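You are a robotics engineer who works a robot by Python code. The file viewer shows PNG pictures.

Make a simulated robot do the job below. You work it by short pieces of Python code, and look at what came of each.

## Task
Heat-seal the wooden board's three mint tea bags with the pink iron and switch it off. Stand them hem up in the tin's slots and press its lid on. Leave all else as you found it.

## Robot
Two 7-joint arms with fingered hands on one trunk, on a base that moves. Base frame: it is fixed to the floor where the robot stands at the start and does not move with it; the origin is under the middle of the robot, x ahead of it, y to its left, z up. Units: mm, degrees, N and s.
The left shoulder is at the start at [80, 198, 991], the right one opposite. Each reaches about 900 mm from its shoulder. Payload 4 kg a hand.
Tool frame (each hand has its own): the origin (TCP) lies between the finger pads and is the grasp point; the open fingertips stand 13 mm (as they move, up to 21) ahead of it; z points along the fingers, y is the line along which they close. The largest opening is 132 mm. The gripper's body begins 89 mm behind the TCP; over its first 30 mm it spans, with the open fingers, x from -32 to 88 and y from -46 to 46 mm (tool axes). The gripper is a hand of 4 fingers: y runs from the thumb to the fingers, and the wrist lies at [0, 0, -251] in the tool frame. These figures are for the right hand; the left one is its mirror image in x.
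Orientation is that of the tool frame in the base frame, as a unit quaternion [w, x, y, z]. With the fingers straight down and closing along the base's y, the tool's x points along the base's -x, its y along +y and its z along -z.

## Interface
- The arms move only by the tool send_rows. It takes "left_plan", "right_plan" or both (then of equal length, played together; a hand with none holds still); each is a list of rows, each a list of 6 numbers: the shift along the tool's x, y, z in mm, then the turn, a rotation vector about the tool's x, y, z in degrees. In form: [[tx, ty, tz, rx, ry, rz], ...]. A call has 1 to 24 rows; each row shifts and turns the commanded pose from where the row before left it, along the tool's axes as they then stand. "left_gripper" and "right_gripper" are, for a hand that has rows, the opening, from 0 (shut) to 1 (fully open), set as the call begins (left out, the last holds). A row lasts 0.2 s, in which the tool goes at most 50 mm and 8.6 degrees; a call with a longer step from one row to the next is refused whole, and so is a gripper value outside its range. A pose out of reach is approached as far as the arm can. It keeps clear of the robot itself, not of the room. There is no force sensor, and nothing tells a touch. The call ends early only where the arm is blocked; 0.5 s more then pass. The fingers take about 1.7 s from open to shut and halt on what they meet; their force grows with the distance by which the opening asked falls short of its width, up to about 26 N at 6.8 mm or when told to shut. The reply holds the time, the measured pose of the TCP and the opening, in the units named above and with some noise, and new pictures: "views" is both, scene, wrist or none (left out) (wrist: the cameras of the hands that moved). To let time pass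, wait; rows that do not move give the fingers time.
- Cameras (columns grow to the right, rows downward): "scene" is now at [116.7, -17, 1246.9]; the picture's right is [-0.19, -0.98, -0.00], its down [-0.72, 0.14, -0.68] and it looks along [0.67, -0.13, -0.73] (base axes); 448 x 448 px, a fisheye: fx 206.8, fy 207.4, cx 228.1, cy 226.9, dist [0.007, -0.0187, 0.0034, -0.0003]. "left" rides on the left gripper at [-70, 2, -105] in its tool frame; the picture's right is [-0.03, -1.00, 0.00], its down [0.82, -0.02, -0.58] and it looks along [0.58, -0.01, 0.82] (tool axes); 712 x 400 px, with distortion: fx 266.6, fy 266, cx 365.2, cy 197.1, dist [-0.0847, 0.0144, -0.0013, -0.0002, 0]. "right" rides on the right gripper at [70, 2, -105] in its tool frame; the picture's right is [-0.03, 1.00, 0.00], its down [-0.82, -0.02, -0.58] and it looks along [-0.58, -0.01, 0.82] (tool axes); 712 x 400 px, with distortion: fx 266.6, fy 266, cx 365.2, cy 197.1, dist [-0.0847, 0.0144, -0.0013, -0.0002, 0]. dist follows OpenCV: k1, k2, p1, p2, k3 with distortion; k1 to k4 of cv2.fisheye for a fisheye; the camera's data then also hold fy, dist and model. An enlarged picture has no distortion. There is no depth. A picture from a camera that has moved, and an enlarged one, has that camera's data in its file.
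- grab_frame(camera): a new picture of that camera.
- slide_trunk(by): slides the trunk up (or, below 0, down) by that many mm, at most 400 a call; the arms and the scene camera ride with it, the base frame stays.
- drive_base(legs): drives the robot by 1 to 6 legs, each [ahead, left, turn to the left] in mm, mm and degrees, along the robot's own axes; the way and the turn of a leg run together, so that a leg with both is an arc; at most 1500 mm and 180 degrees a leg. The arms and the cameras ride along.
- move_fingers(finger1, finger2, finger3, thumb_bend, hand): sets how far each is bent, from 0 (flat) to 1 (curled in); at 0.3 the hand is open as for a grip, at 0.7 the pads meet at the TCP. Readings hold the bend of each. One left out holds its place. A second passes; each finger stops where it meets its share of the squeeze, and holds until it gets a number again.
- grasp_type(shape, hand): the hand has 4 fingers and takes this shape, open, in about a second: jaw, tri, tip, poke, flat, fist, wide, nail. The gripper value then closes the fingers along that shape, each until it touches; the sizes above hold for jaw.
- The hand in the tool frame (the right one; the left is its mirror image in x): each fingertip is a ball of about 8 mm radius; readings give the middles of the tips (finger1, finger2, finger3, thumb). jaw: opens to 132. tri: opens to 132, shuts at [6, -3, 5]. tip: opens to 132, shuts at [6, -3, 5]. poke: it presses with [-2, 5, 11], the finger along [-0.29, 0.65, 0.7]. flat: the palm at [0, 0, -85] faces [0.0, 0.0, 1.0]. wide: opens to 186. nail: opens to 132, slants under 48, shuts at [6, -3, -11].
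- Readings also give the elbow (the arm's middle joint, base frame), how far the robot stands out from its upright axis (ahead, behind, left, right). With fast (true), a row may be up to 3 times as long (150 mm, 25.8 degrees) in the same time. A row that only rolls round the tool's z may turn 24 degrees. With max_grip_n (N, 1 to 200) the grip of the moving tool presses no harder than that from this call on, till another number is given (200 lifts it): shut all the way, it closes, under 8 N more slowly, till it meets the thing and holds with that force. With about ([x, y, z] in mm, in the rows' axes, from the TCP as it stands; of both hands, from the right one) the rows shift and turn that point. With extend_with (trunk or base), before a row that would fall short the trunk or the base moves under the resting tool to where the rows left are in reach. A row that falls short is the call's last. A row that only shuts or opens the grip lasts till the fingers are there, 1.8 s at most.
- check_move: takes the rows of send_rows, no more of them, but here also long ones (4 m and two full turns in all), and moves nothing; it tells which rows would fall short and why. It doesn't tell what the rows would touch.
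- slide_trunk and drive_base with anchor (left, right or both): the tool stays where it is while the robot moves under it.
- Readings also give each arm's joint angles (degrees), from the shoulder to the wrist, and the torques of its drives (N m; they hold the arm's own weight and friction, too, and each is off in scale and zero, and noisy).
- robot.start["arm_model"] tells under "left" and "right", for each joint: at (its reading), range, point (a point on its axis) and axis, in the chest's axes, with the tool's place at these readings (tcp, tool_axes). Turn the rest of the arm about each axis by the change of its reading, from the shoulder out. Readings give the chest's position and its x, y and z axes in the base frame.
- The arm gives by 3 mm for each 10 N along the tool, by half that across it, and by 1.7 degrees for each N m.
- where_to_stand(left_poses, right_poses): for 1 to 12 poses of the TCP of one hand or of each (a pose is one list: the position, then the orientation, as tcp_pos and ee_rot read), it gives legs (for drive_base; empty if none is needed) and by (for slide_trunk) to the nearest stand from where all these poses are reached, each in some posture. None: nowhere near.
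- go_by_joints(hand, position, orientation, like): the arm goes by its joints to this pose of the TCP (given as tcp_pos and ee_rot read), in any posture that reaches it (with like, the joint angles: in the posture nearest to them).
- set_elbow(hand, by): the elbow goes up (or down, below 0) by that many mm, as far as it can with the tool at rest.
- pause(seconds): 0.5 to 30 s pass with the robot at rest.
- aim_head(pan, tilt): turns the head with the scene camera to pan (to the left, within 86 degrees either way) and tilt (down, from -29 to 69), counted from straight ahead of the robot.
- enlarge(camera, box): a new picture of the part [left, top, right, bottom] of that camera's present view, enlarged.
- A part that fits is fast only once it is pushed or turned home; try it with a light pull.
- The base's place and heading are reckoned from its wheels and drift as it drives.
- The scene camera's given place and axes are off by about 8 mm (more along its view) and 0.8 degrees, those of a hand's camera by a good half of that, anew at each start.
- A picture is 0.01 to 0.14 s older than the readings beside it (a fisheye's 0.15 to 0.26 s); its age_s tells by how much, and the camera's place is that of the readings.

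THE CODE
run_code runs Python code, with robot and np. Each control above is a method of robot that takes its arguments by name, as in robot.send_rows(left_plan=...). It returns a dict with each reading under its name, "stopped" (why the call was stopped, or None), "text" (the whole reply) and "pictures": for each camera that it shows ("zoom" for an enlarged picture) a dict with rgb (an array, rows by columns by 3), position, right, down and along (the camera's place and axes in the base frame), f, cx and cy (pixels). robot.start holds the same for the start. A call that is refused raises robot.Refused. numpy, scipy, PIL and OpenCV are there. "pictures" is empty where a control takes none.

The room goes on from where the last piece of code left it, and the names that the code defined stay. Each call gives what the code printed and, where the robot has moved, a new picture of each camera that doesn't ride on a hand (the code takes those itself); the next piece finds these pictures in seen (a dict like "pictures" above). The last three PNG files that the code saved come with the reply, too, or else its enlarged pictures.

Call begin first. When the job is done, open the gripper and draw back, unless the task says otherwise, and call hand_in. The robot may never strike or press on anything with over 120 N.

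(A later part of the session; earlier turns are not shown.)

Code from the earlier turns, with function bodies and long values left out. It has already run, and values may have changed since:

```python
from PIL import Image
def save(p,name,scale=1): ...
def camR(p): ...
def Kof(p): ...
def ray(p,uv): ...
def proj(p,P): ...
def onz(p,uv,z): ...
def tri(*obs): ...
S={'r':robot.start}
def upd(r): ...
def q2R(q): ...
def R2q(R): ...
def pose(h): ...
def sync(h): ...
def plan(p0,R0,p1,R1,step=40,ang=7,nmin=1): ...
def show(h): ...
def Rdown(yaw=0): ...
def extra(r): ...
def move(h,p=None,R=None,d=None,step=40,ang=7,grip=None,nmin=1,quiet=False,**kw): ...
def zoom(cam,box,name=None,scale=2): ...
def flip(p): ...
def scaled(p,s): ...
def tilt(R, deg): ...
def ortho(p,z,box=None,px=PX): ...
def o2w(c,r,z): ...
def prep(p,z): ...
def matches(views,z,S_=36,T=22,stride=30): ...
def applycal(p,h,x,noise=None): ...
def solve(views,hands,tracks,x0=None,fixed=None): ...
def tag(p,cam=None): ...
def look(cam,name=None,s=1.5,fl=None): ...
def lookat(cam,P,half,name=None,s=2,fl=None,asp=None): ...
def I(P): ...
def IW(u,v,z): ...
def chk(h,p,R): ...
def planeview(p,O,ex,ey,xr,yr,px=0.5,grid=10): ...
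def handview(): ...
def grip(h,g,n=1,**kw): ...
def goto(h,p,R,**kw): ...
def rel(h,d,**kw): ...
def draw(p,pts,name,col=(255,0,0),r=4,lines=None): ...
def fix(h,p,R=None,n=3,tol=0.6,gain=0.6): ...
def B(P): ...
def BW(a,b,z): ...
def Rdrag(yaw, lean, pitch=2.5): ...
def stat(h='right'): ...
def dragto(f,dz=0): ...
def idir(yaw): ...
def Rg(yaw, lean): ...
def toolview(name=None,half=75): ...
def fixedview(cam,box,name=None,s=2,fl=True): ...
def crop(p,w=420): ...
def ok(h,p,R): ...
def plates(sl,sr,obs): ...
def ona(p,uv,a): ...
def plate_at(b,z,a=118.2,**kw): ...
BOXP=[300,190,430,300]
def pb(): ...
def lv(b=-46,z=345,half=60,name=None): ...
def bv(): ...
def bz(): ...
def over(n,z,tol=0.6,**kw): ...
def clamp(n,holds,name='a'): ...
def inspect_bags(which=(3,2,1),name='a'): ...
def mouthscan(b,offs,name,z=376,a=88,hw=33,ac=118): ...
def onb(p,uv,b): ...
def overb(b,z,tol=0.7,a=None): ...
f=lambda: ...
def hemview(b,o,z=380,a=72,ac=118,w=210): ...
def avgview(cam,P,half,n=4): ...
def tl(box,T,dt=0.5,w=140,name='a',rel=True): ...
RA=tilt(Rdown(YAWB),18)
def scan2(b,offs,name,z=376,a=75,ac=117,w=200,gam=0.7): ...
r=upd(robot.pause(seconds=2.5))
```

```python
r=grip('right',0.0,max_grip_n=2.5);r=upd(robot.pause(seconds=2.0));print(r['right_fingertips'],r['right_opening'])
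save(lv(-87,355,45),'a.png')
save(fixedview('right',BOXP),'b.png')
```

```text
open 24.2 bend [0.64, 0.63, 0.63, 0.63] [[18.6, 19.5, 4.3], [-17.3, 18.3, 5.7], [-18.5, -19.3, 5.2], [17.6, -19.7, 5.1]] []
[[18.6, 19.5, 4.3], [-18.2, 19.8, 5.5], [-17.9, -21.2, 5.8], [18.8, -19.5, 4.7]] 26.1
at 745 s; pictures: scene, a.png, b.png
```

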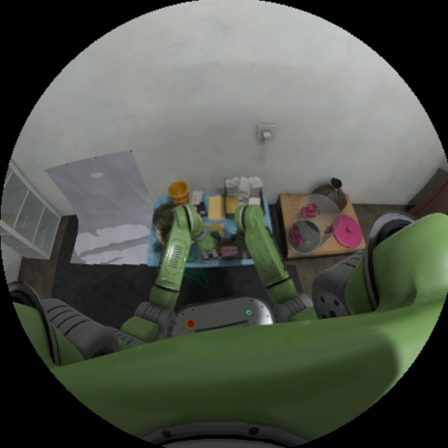

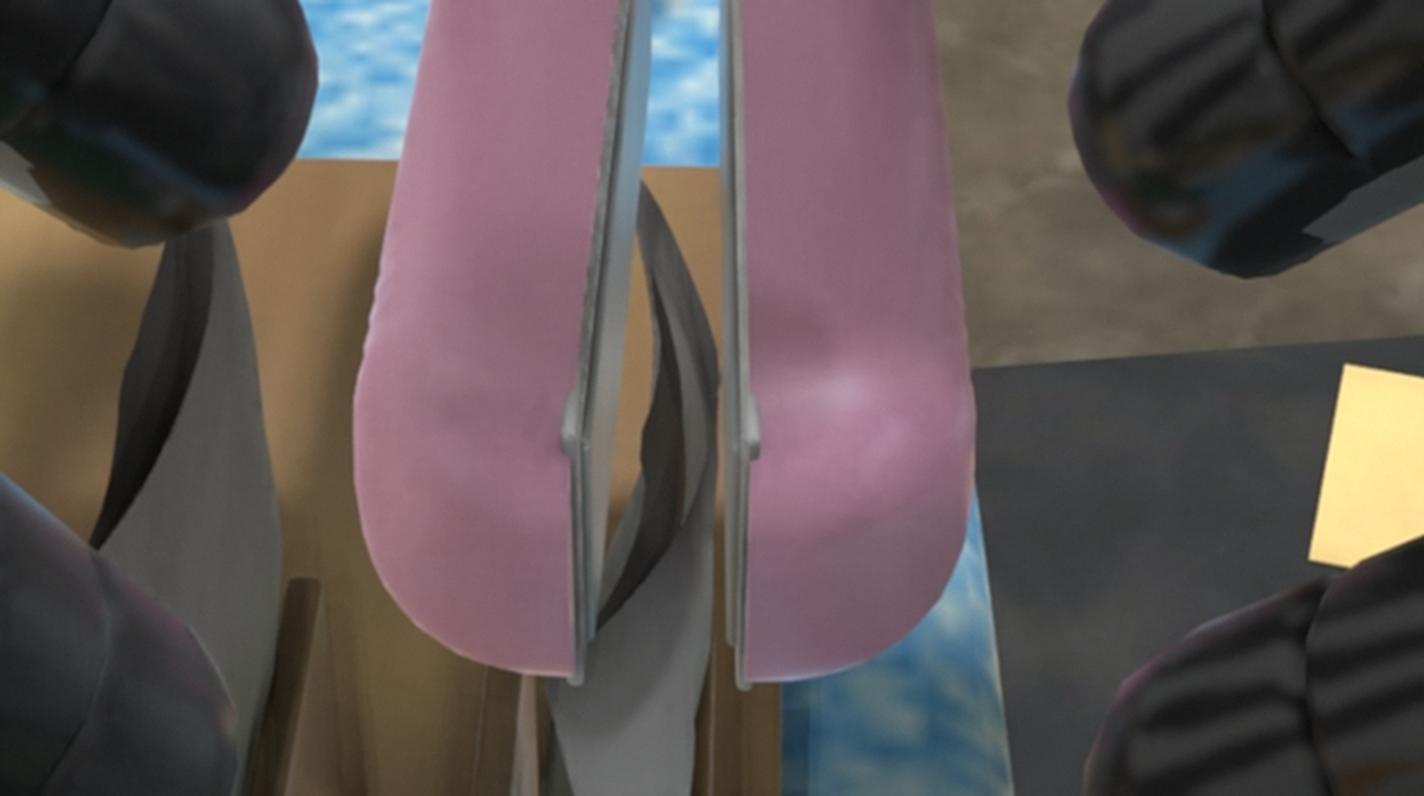

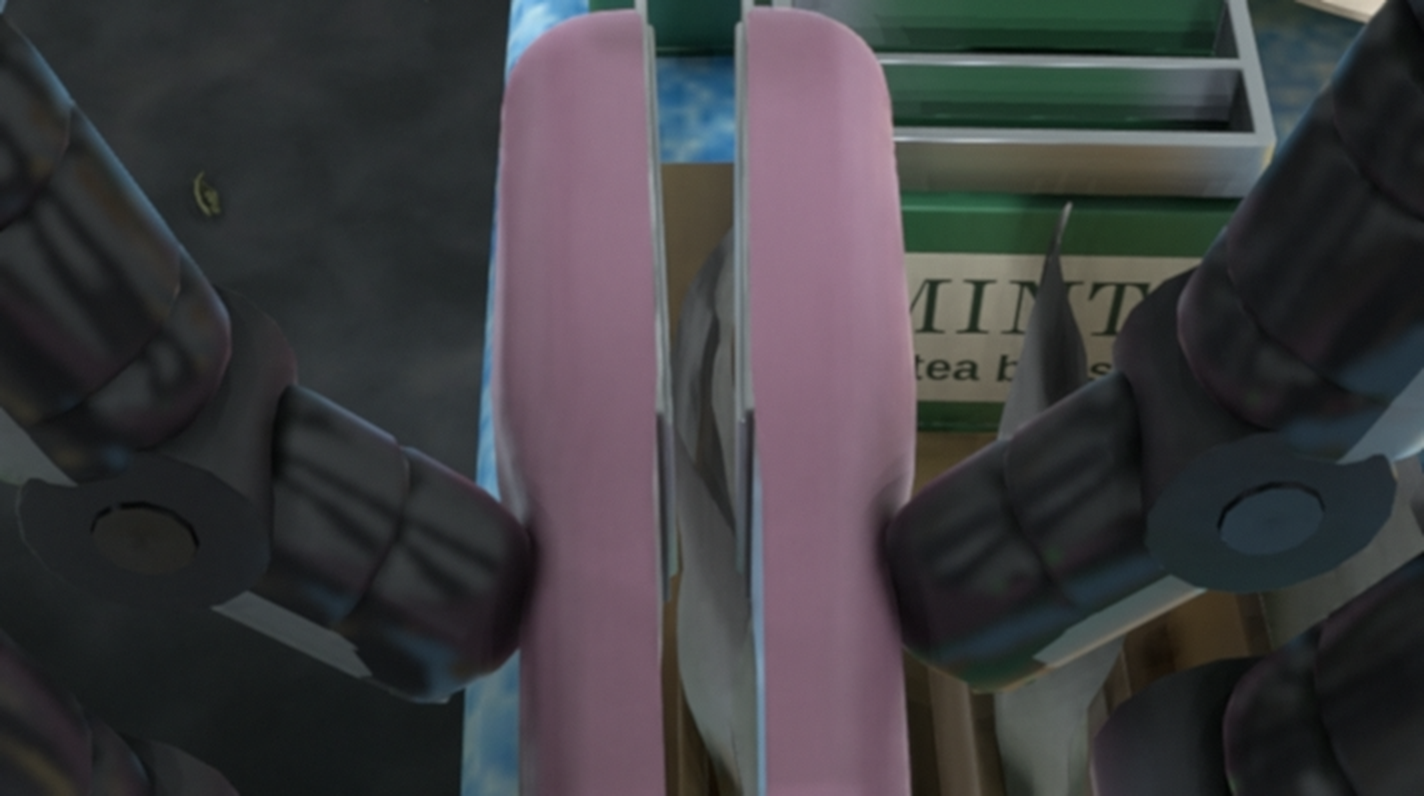

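```python
r=grip('right',0.0,max_grip_n=2.0);r=upd(robot.pause(seconds=2.0));print(r['right_fingertips'],r['right_opening'])
save(lv(-87,355,45),'a.png')
save(fixedview('right',BOXP),'b.png')
```

```text
open 24.1 bend [0.63, 0.63, 0.62, 0.63] [[18.6, 19.5, 4.3], [-18.2, 19.8, 5.5], [-18.7, -22.5, 6.1], [18.8, -19.5, 4.7]] []
[[17.4, 20.2, 4.9], [-17.8, 21.2, 4.7], [-18.7, -20.8, 4.9], [18.8, -19.5, 4.7]] 24.3
at 747 s; pictures: scene, a.png, b.png
```

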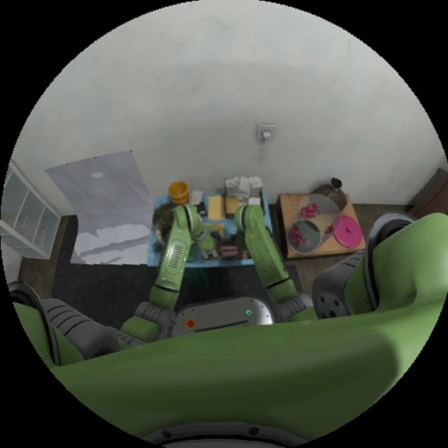

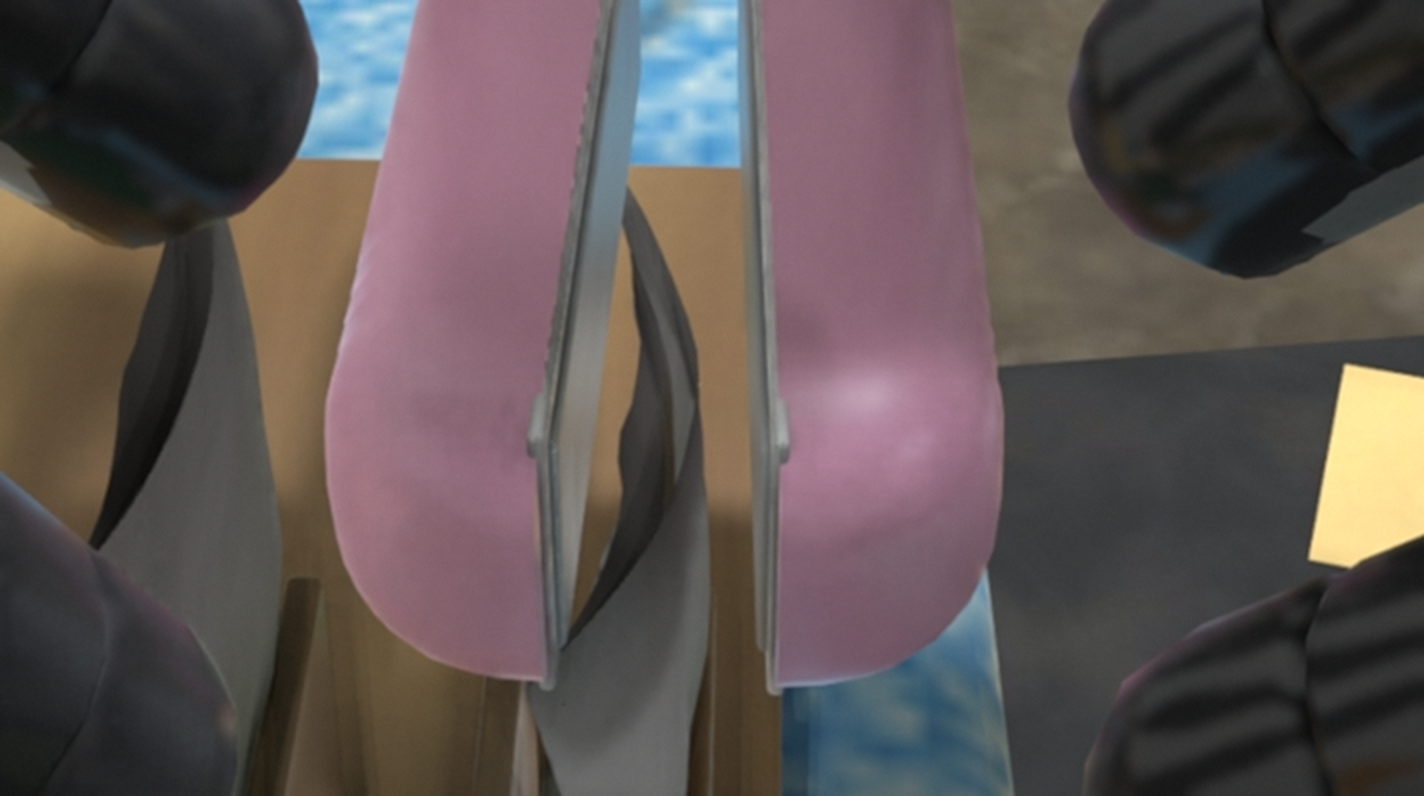

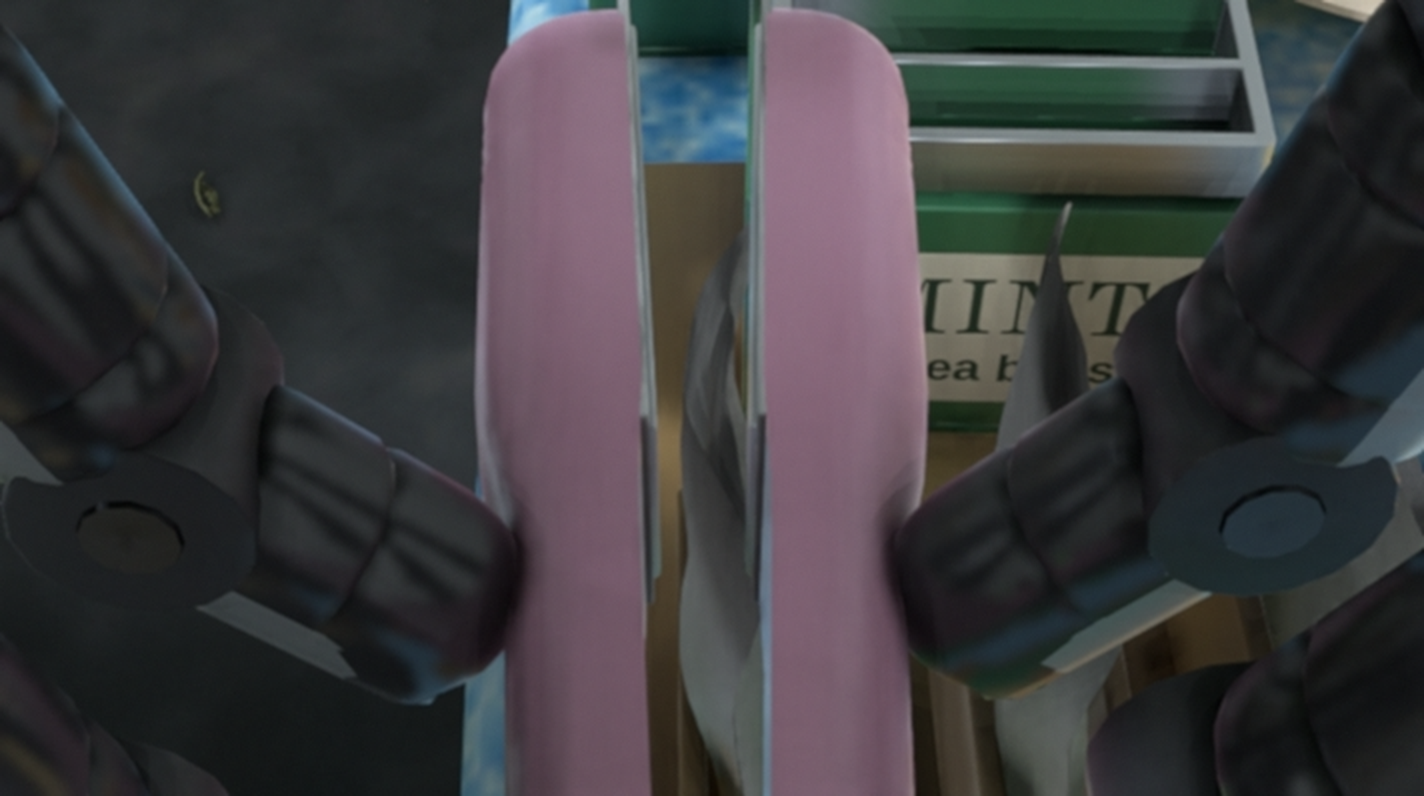

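```python
overb(-86,389,tol=1.5,a=60.5)
move('left',BW(200,-84,395),RA,quiet=True)
save(lv(-84,358,45),'a.png')
save(fixedview('right',BOXP),'b.png')
```

```text
right at [ 600.2 -148.2  388.8] off [-0.5  0.9 -0.2] rot [-0.2 -0.1 -0. ]
B [ 61.3 -86.7 388.8] want [ 60.5 -86.  389. ]
at 748 s; pictures: scene, a.png, b.png
```

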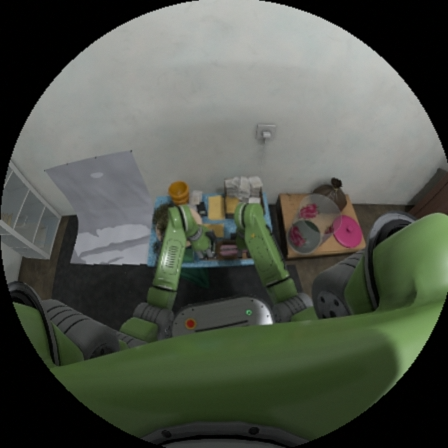

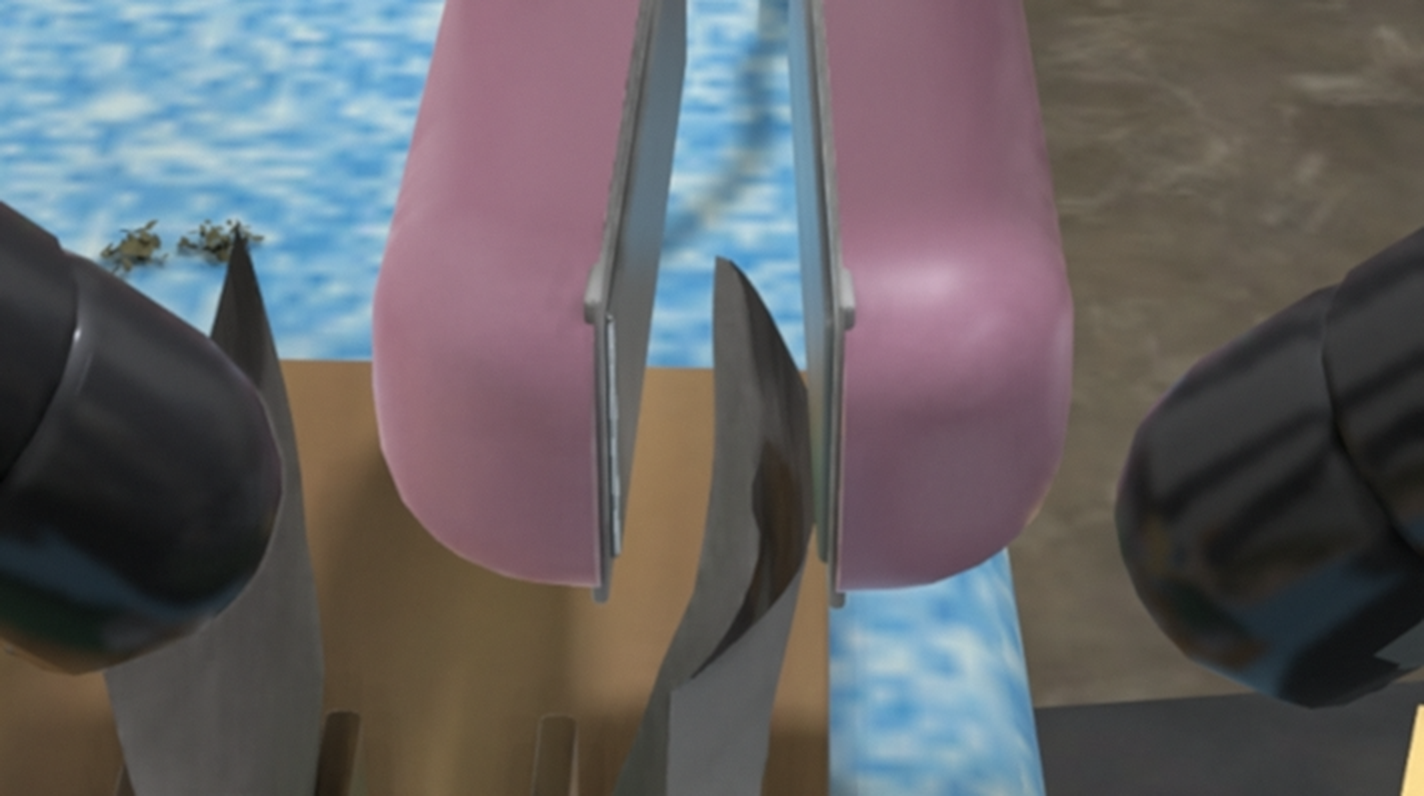

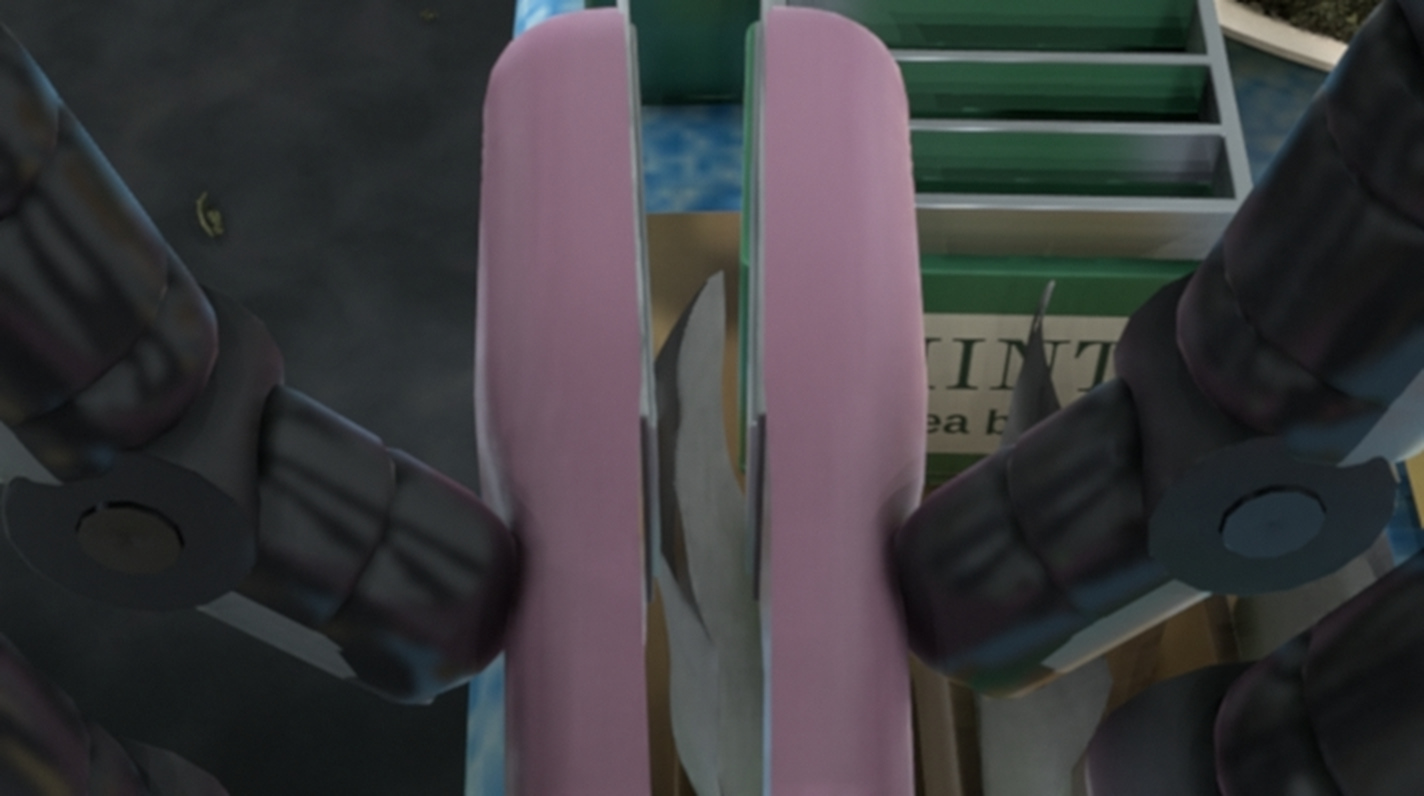

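```python
overb(-88.2,384,tol=0.5,a=60.3)
i0=lv(-86,355,45)
overb(-88.2,375,tol=0.8,a=60.3)
i1=lv(-86,355,45)
Image.fromarray(np.hstack([crop(i,700) for i in (i0,i1)])).save('a.png')
save(fixedview('right',BOXP),'b.png')
```

```text
right at [ 598.  -148.4  384.8] off [-0.5  0.5  0.8] rot [-0.4 -0.5 -0.2]
B [ 60.7 -88.8 384.8] want [ 60.3 -88.2 384. ]
right at [ 598.6 -149.2  374.8] off [ 0.1 -0.3 -0.2] rot [ 0.1 -0.2  0.1]
B [ 60.  -88.1 374.8] want [ 60.3 -88.2 375. ]
at 754 s; pictures: scene, a.png, b.png
```

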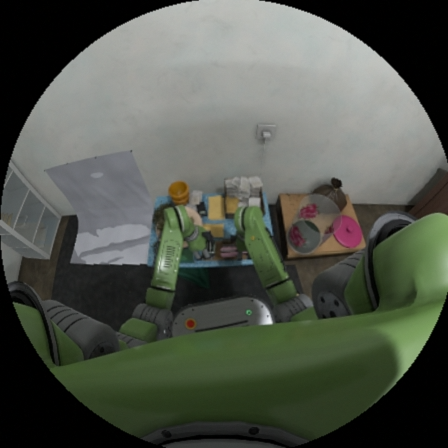

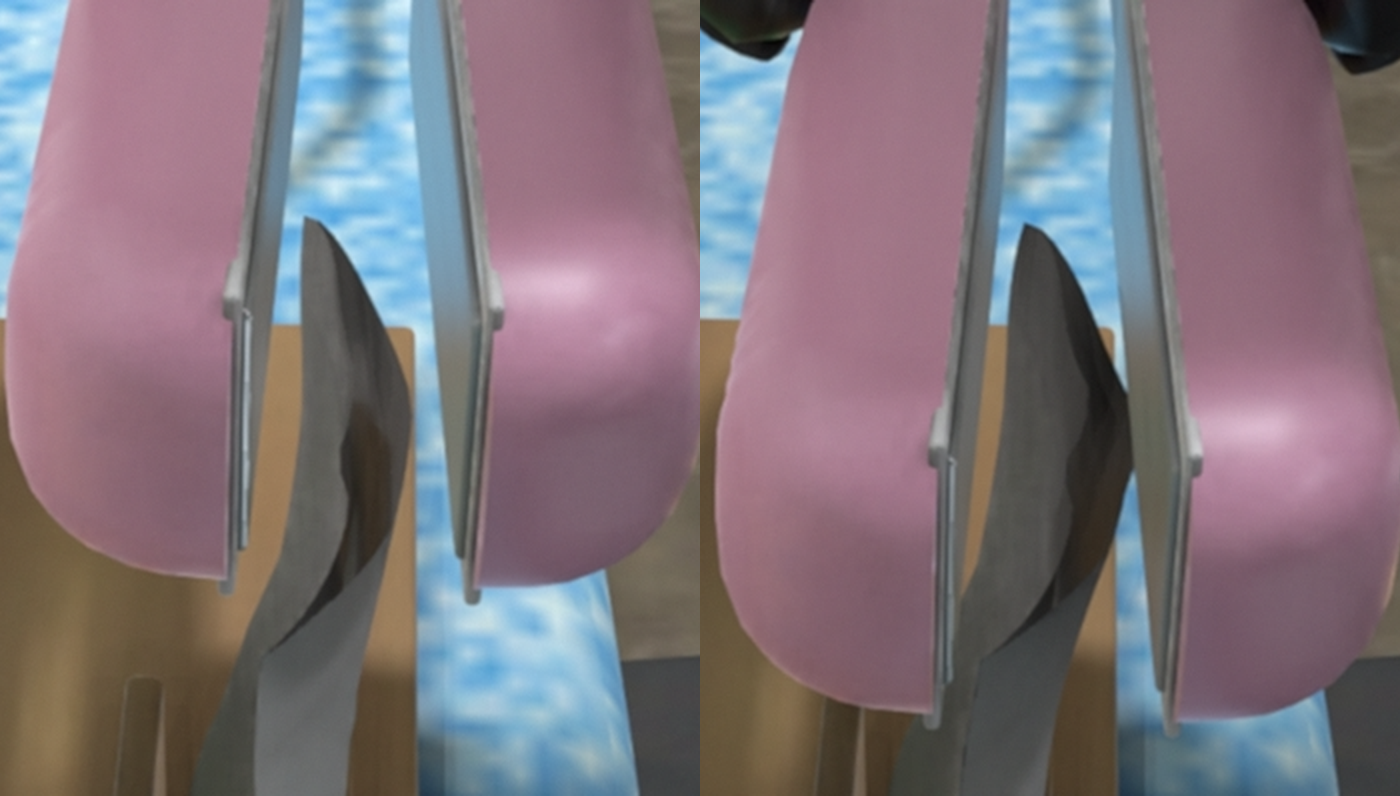

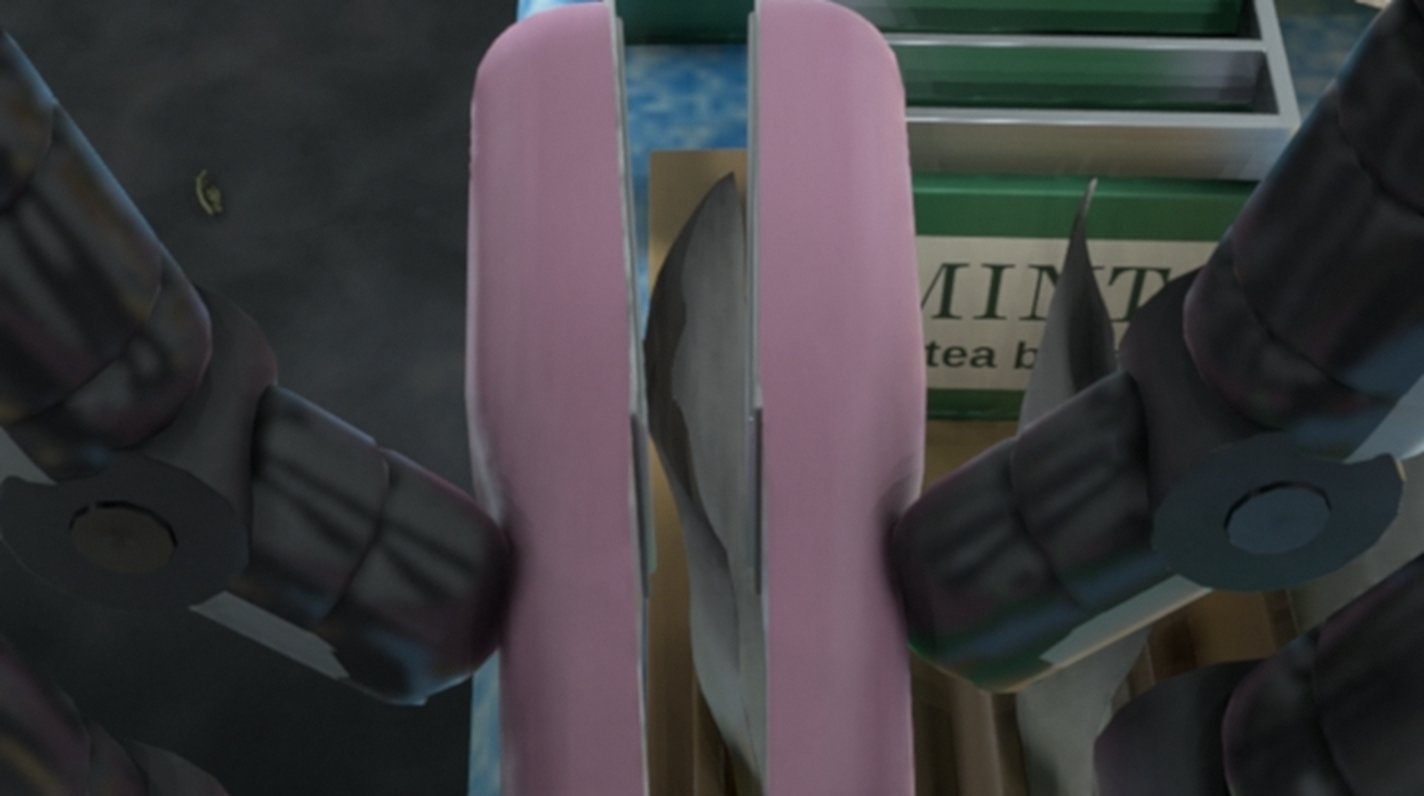

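```python
overb(-87.5,367.5,tol=0.8,a=60.3)
i1=lv(-86,352,45)
save(i1,'a.png')
save(fixedview('right',BOXP),'b.png')
```

```text
right at [ 599.3 -148.4  367.2] off [ 0.1  0.6 -0.3] rot [ 0.1 -0.2  0.1]
B [ 60.9 -87.5 367.2] want [ 60.3 -87.5 367.5]
at 754 s; pictures: scene, a.png, b.png
```

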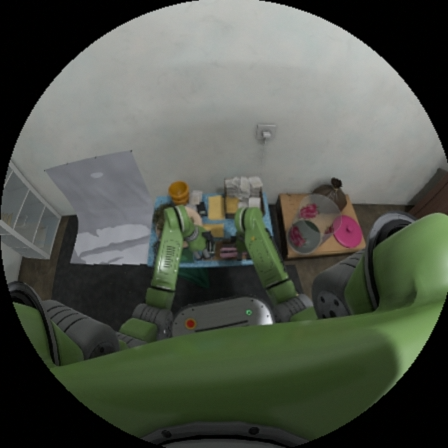

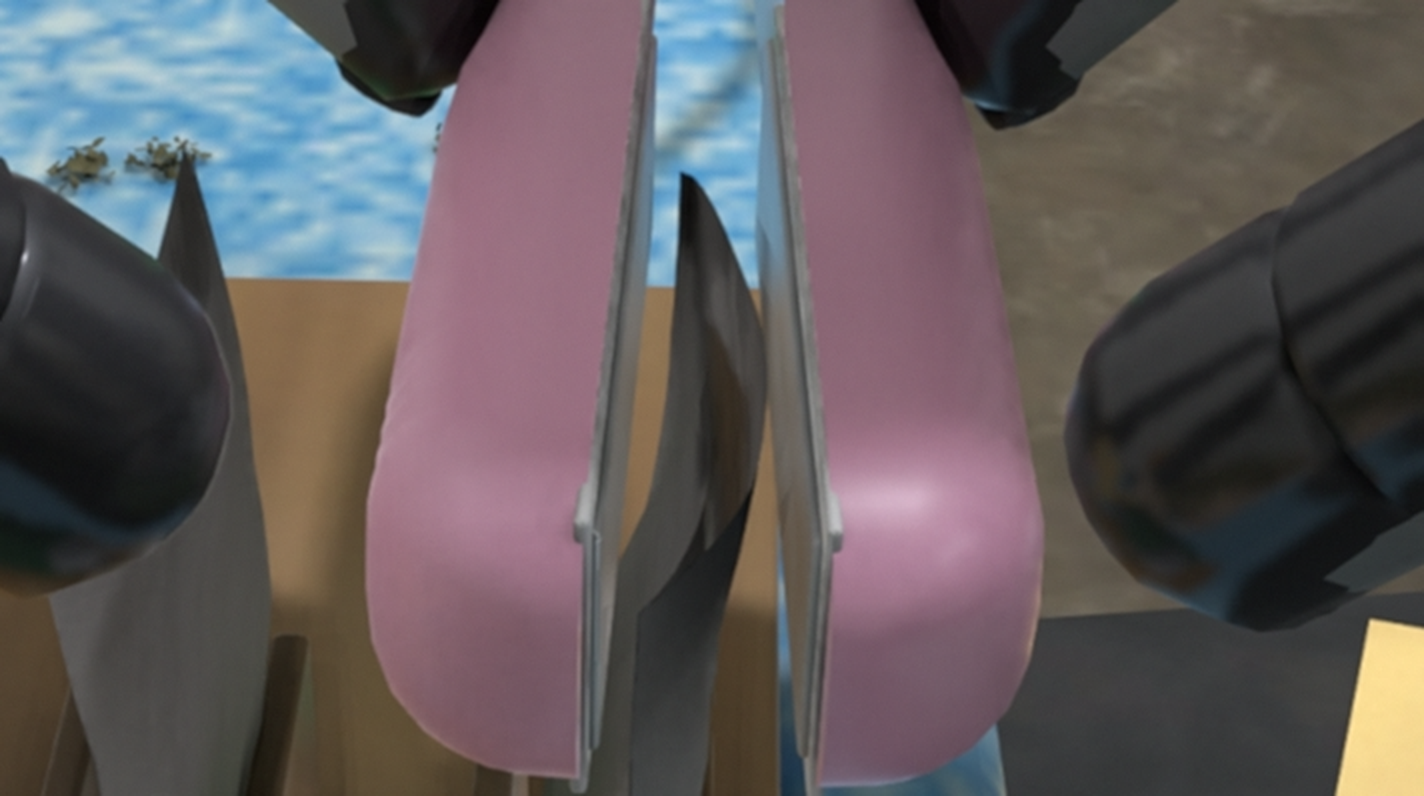

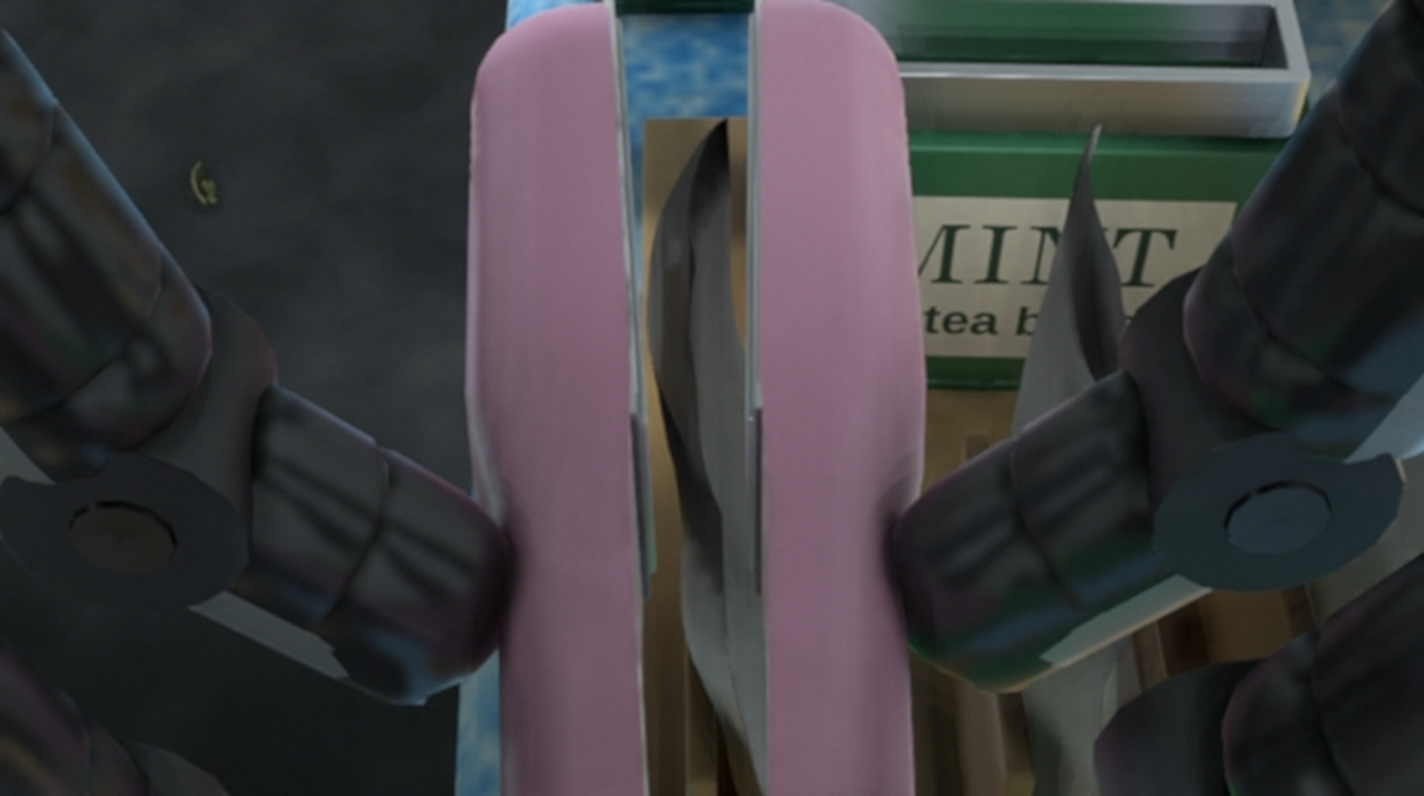

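```python
def tl(box,T,dt=0.5,w=140,name='a',rel=2.0):
    f=lambda: crop(fixedview('left',box),w)
    ims=[f()];ts=[0]
    t0=upd(robot.pause(seconds=0.5))['time']
    r=grip('right',0.0,max_grip_n=200);ims.append(f());ts.append(round(r['time']-t0,1))
    while r['time']-t0<T-dt*0.5:
        r=upd(robot.pause(seconds=dt));ims.append(f());ts.append(round(r['time']-t0,1))
    if rel:
        r=grip('right',0.0,max_grip_n=rel);ts.append(round(r['time']-t0,1))
        r=upd(robot.pause(seconds=1.5));ims.append(f())
    print(ts)
    Image.fromarray(np.hstack(ims)).save(name+'.png');return ims
uv=proj(robot.grab_frame(camera='left')['pictures']['left'],BW(118,-86,352));box=[int(uv[0]-66),int(uv[1]-37),int(uv[0]+66),int(uv[1]+37)]
ims=tl(box,3.0,1.1,w=270)
save(fixedview('right',BOXP),'b.png')
```

```text
open 22.8 bend [0.65, 0.65, 0.65, 0.63] [[18.2, 15.2, 3.5], [-18.2, 17.8, 4.3], [-17.5, -17.5, 3.7], [17.8, -16.6, 4.4]] []
open 22.5 bend [0.65, 0.64, 0.64, 0.63] [[17.4, 16.7, 3.4], [-18.3, 18.0, 4.6], [-17.8, -19.3, 5.1], [18.1, -17.7, 4.9]] []
[0, 0.6, 1.9, 3.0, 3.7]
at 760 s; pictures: scene, a.png, b.png
```

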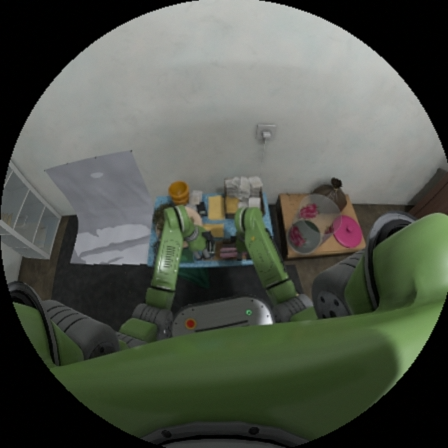

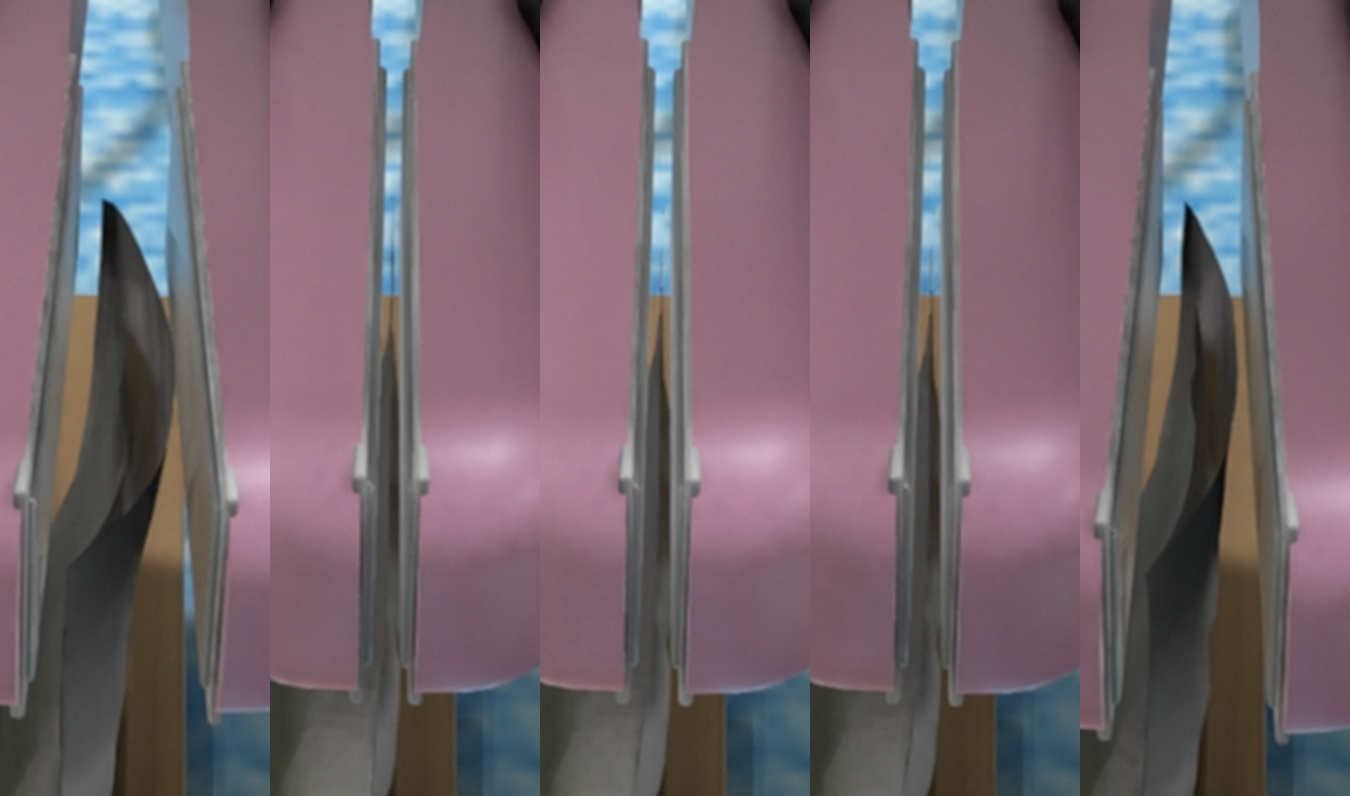

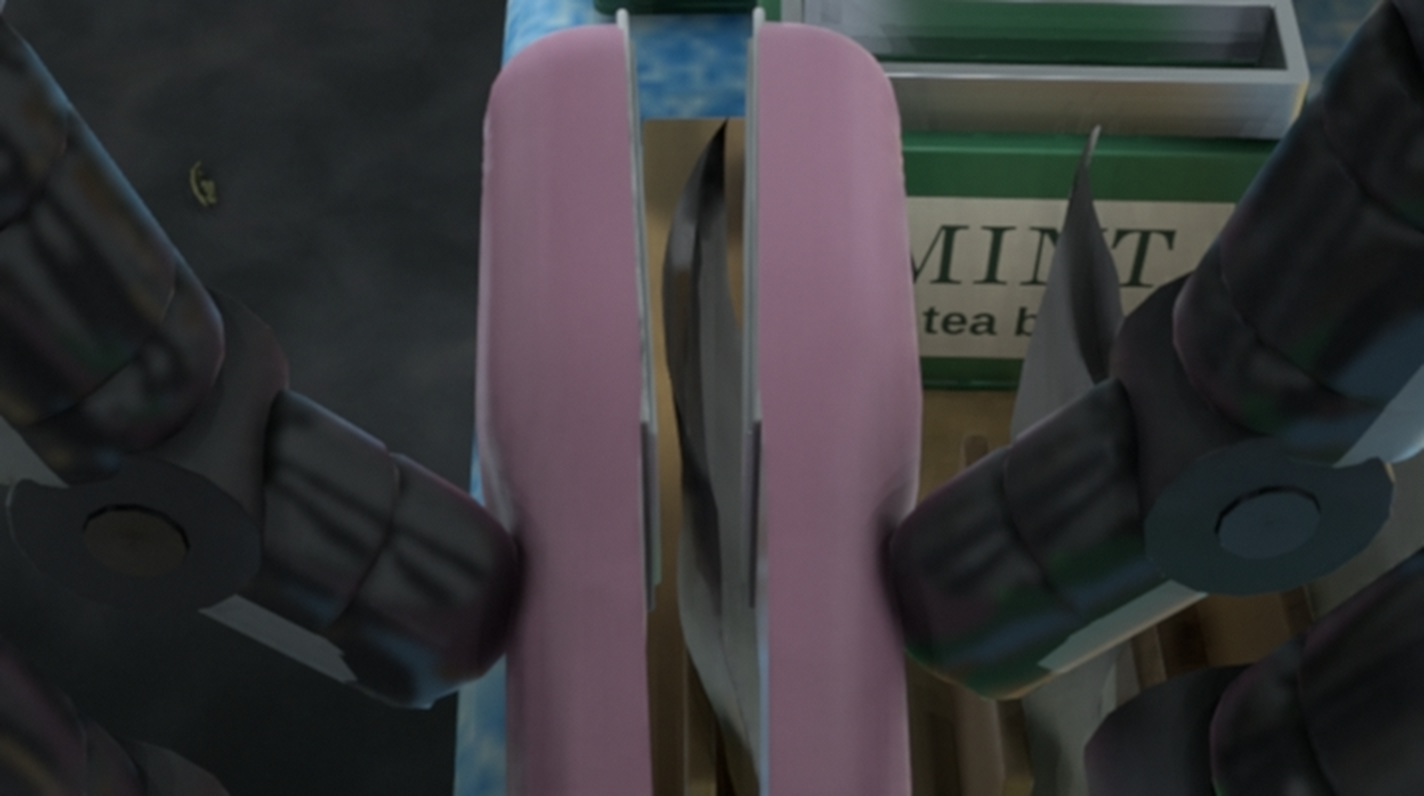

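```python
r=grip('right',0.0,max_grip_n=2.6)
overb(-85.5,362.5,tol=0.8,a=60.3)
move('left',BW(150,-84.5,392),RA,quiet=True)
move('left',BW(134,-84.5,390),RA,step=6,quiet=True)
print(B(pose('left')[0]),B(pose('right')[0]))
save(lv(-85,355,50),'a.png')
zoom('scene',[200,200,270,270],'s.png')
```

```text
open 23.2 bend [0.63, 0.62, 0.62, 0.63] [[17.9, 20.3, 5.4], [-18.0, 20.6, 5.4], [-17.7, -21.0, 6.4], [17.9, -20.0, 6.1]] []
right at [ 600.2 -147.8  361.6] off [-1.   1.5 -0.9] rot [ 0.2 -0.1  0. ]
B [ 61.7 -86.8 361.6] want [ 60.3 -85.5 362.5]
[135.9 -85.  389.8] [ 61.6 -86.6 361.6]
at 765 s; pictures: scene, a.png, s.png
```

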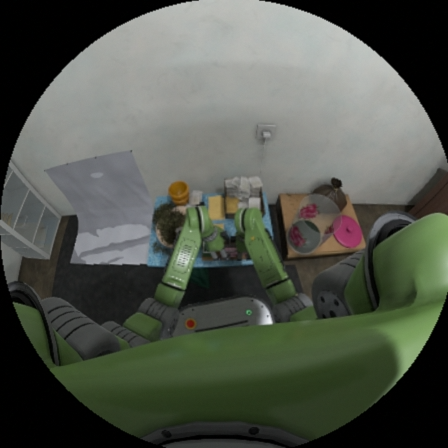

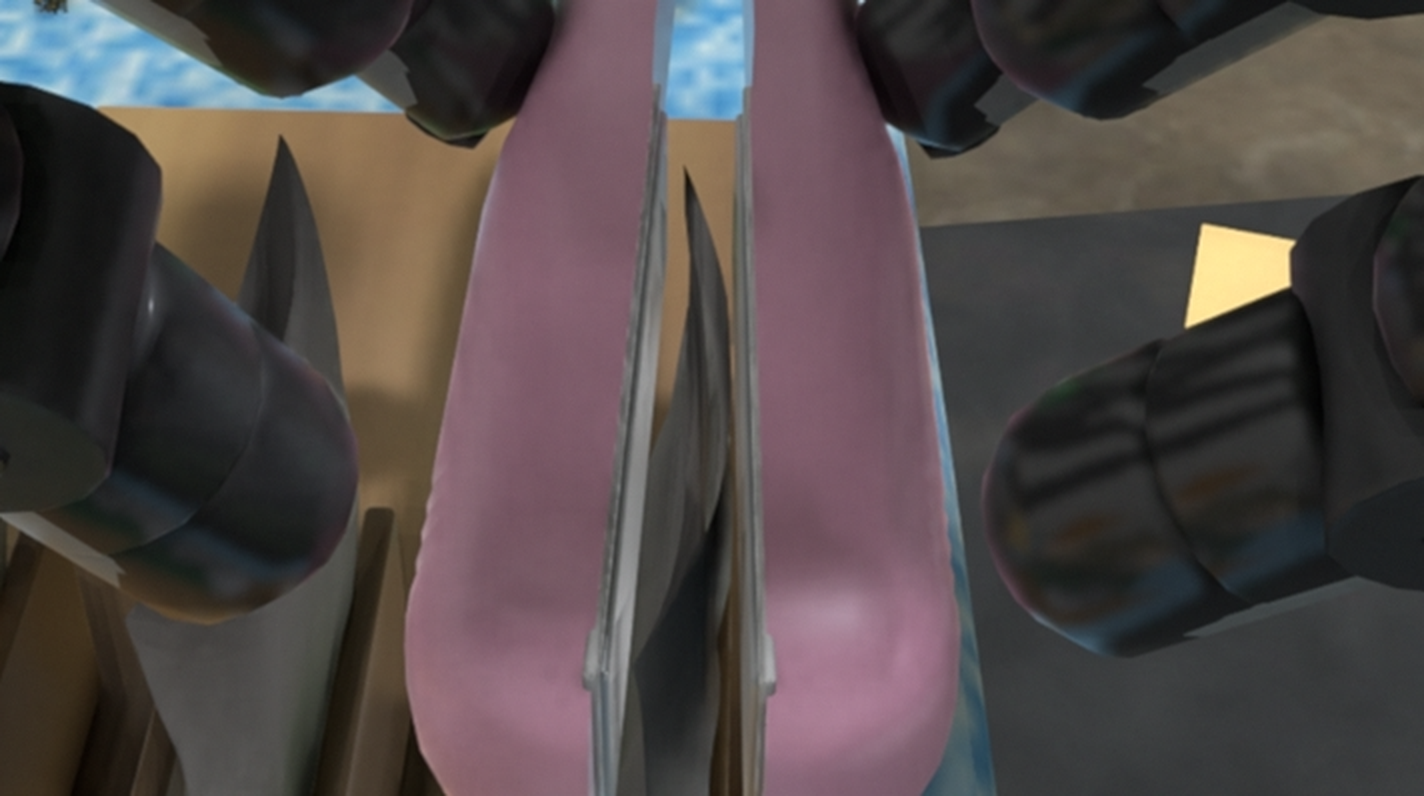

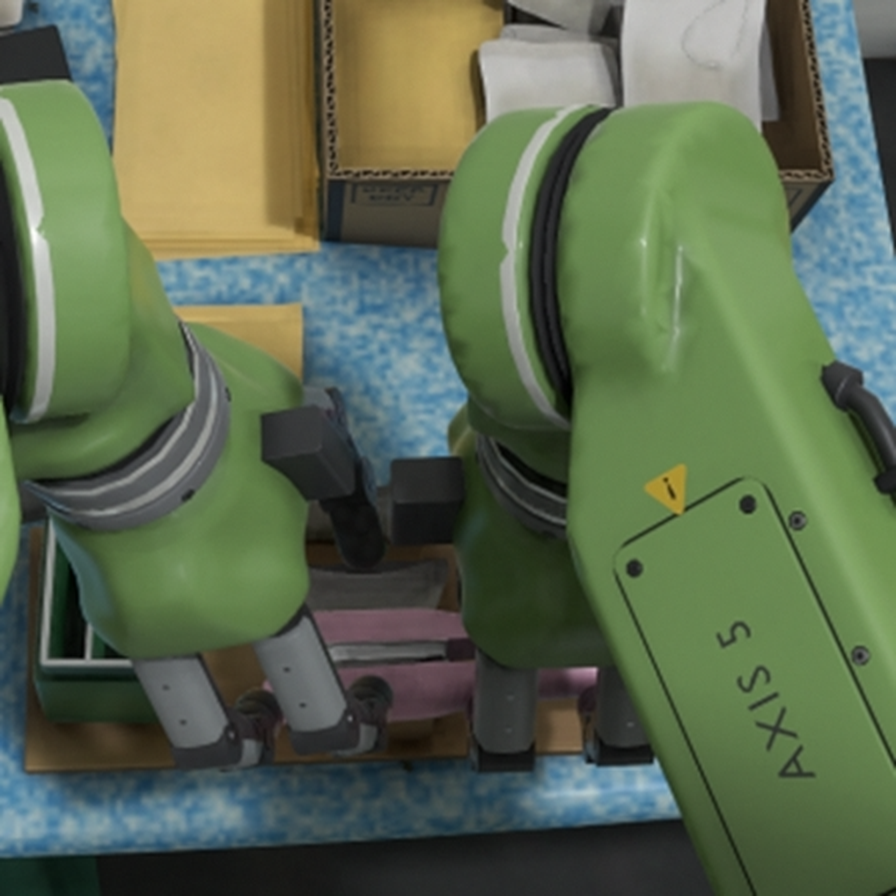

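```python
move('left',BW(129.7,-85.8,385),RA,step=4,quiet=True);print(B(pose('left')[0]))
t0=upd(robot.pause(seconds=0.5))['time']
r=grip('right',0.0,max_grip_n=200);T=[r['time']-t0]
move('left',BW(129.7,-85.8,356.5),RA,step=15,quiet=True);T.append(S['r']['time']-t0)
i1=lv(-85,352,45)
r=grip('left',0.0,max_grip_n=200);T.append(r['time']-t0);print(B(pose('left')[0]),B(pose('right')[0]))
i2=lv(-85,352,45);j2=fixedview('right',BOXP)
r=upd(robot.pause(seconds=2.5));T.append(r['time']-t0);print(r['left_fingertips'],r['right_fingertips'])
i3=lv(-85,352,45)
r=grip('left',36/132,n=1);T.append(r['time']-t0)
move('left',BW(140,-85.8,392),RA,step=20,quiet=True);T.append(S['r']['time']-t0)
r=grip('right',0.0,max_grip_n=2.6);T.append(r['time']-t0)
upd(robot.pause(seconds=1.5))
i4=lv(-85,352,45)
print(np.round(T,1))
Image.fromarray(np.hstack([crop(i,460) for i in (i1,i2,i3)])).save('a.png')
save(i4,'b.png');save(j2,'c.png')
```

```text
[131.1 -87.  384.2]
open 22.8 bend [0.65, 0.65, 0.65, 0.63] [[18.2, 17.2, 4.4], [-18.4, 16.7, 3.8], [-18.0, -16.3, 3.6], [18.0, -16.9, 2.8]] []
open 25.3 bend [0.64, 0.63, 0.62, 0.62] [[-17.9, 17.7, 4.0], [17.8, 19.5, 5.2], [17.5, -20.7, 4.7], [-19.2, -18.8, 5.1]] []
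[131.8 -86.3 354.3] [ 61.4 -86.5 362. ]
[[-18.1, 15.1, 2.6], [18.1, 18.7, 4.5], [17.5, -20.7, 4.7], [-19.4, -15.0, 3.5]] [[18.2, 17.2, 4.4], [-18.4, 16.7, 3.8], [-18.0, -17.5, 4.0], [17.3, -15.9, 4.1]]
open 36.8 bend [0.59, 0.59, 0.59, 0.59] [[-17.9, 26.3, 4.5], [17.6, 26.1, 5.7], [17.6, -26.2, 3.9], [-18.0, -26.2, 4.8]] []
open 22.6 bend [0.65, 0.65, 0.64, 0.63] [[18.0, 17.0, 4.4], [-17.7, 17.6, 3.5], [-18.0, -18.5, 5.0], [18.3, -17.8, 4.9]] []
[0.6 1.5 2.6 5.6 7.1 8.1 8.8]
at 777 s; pictures: scene, a.png, b.png, c.png
```

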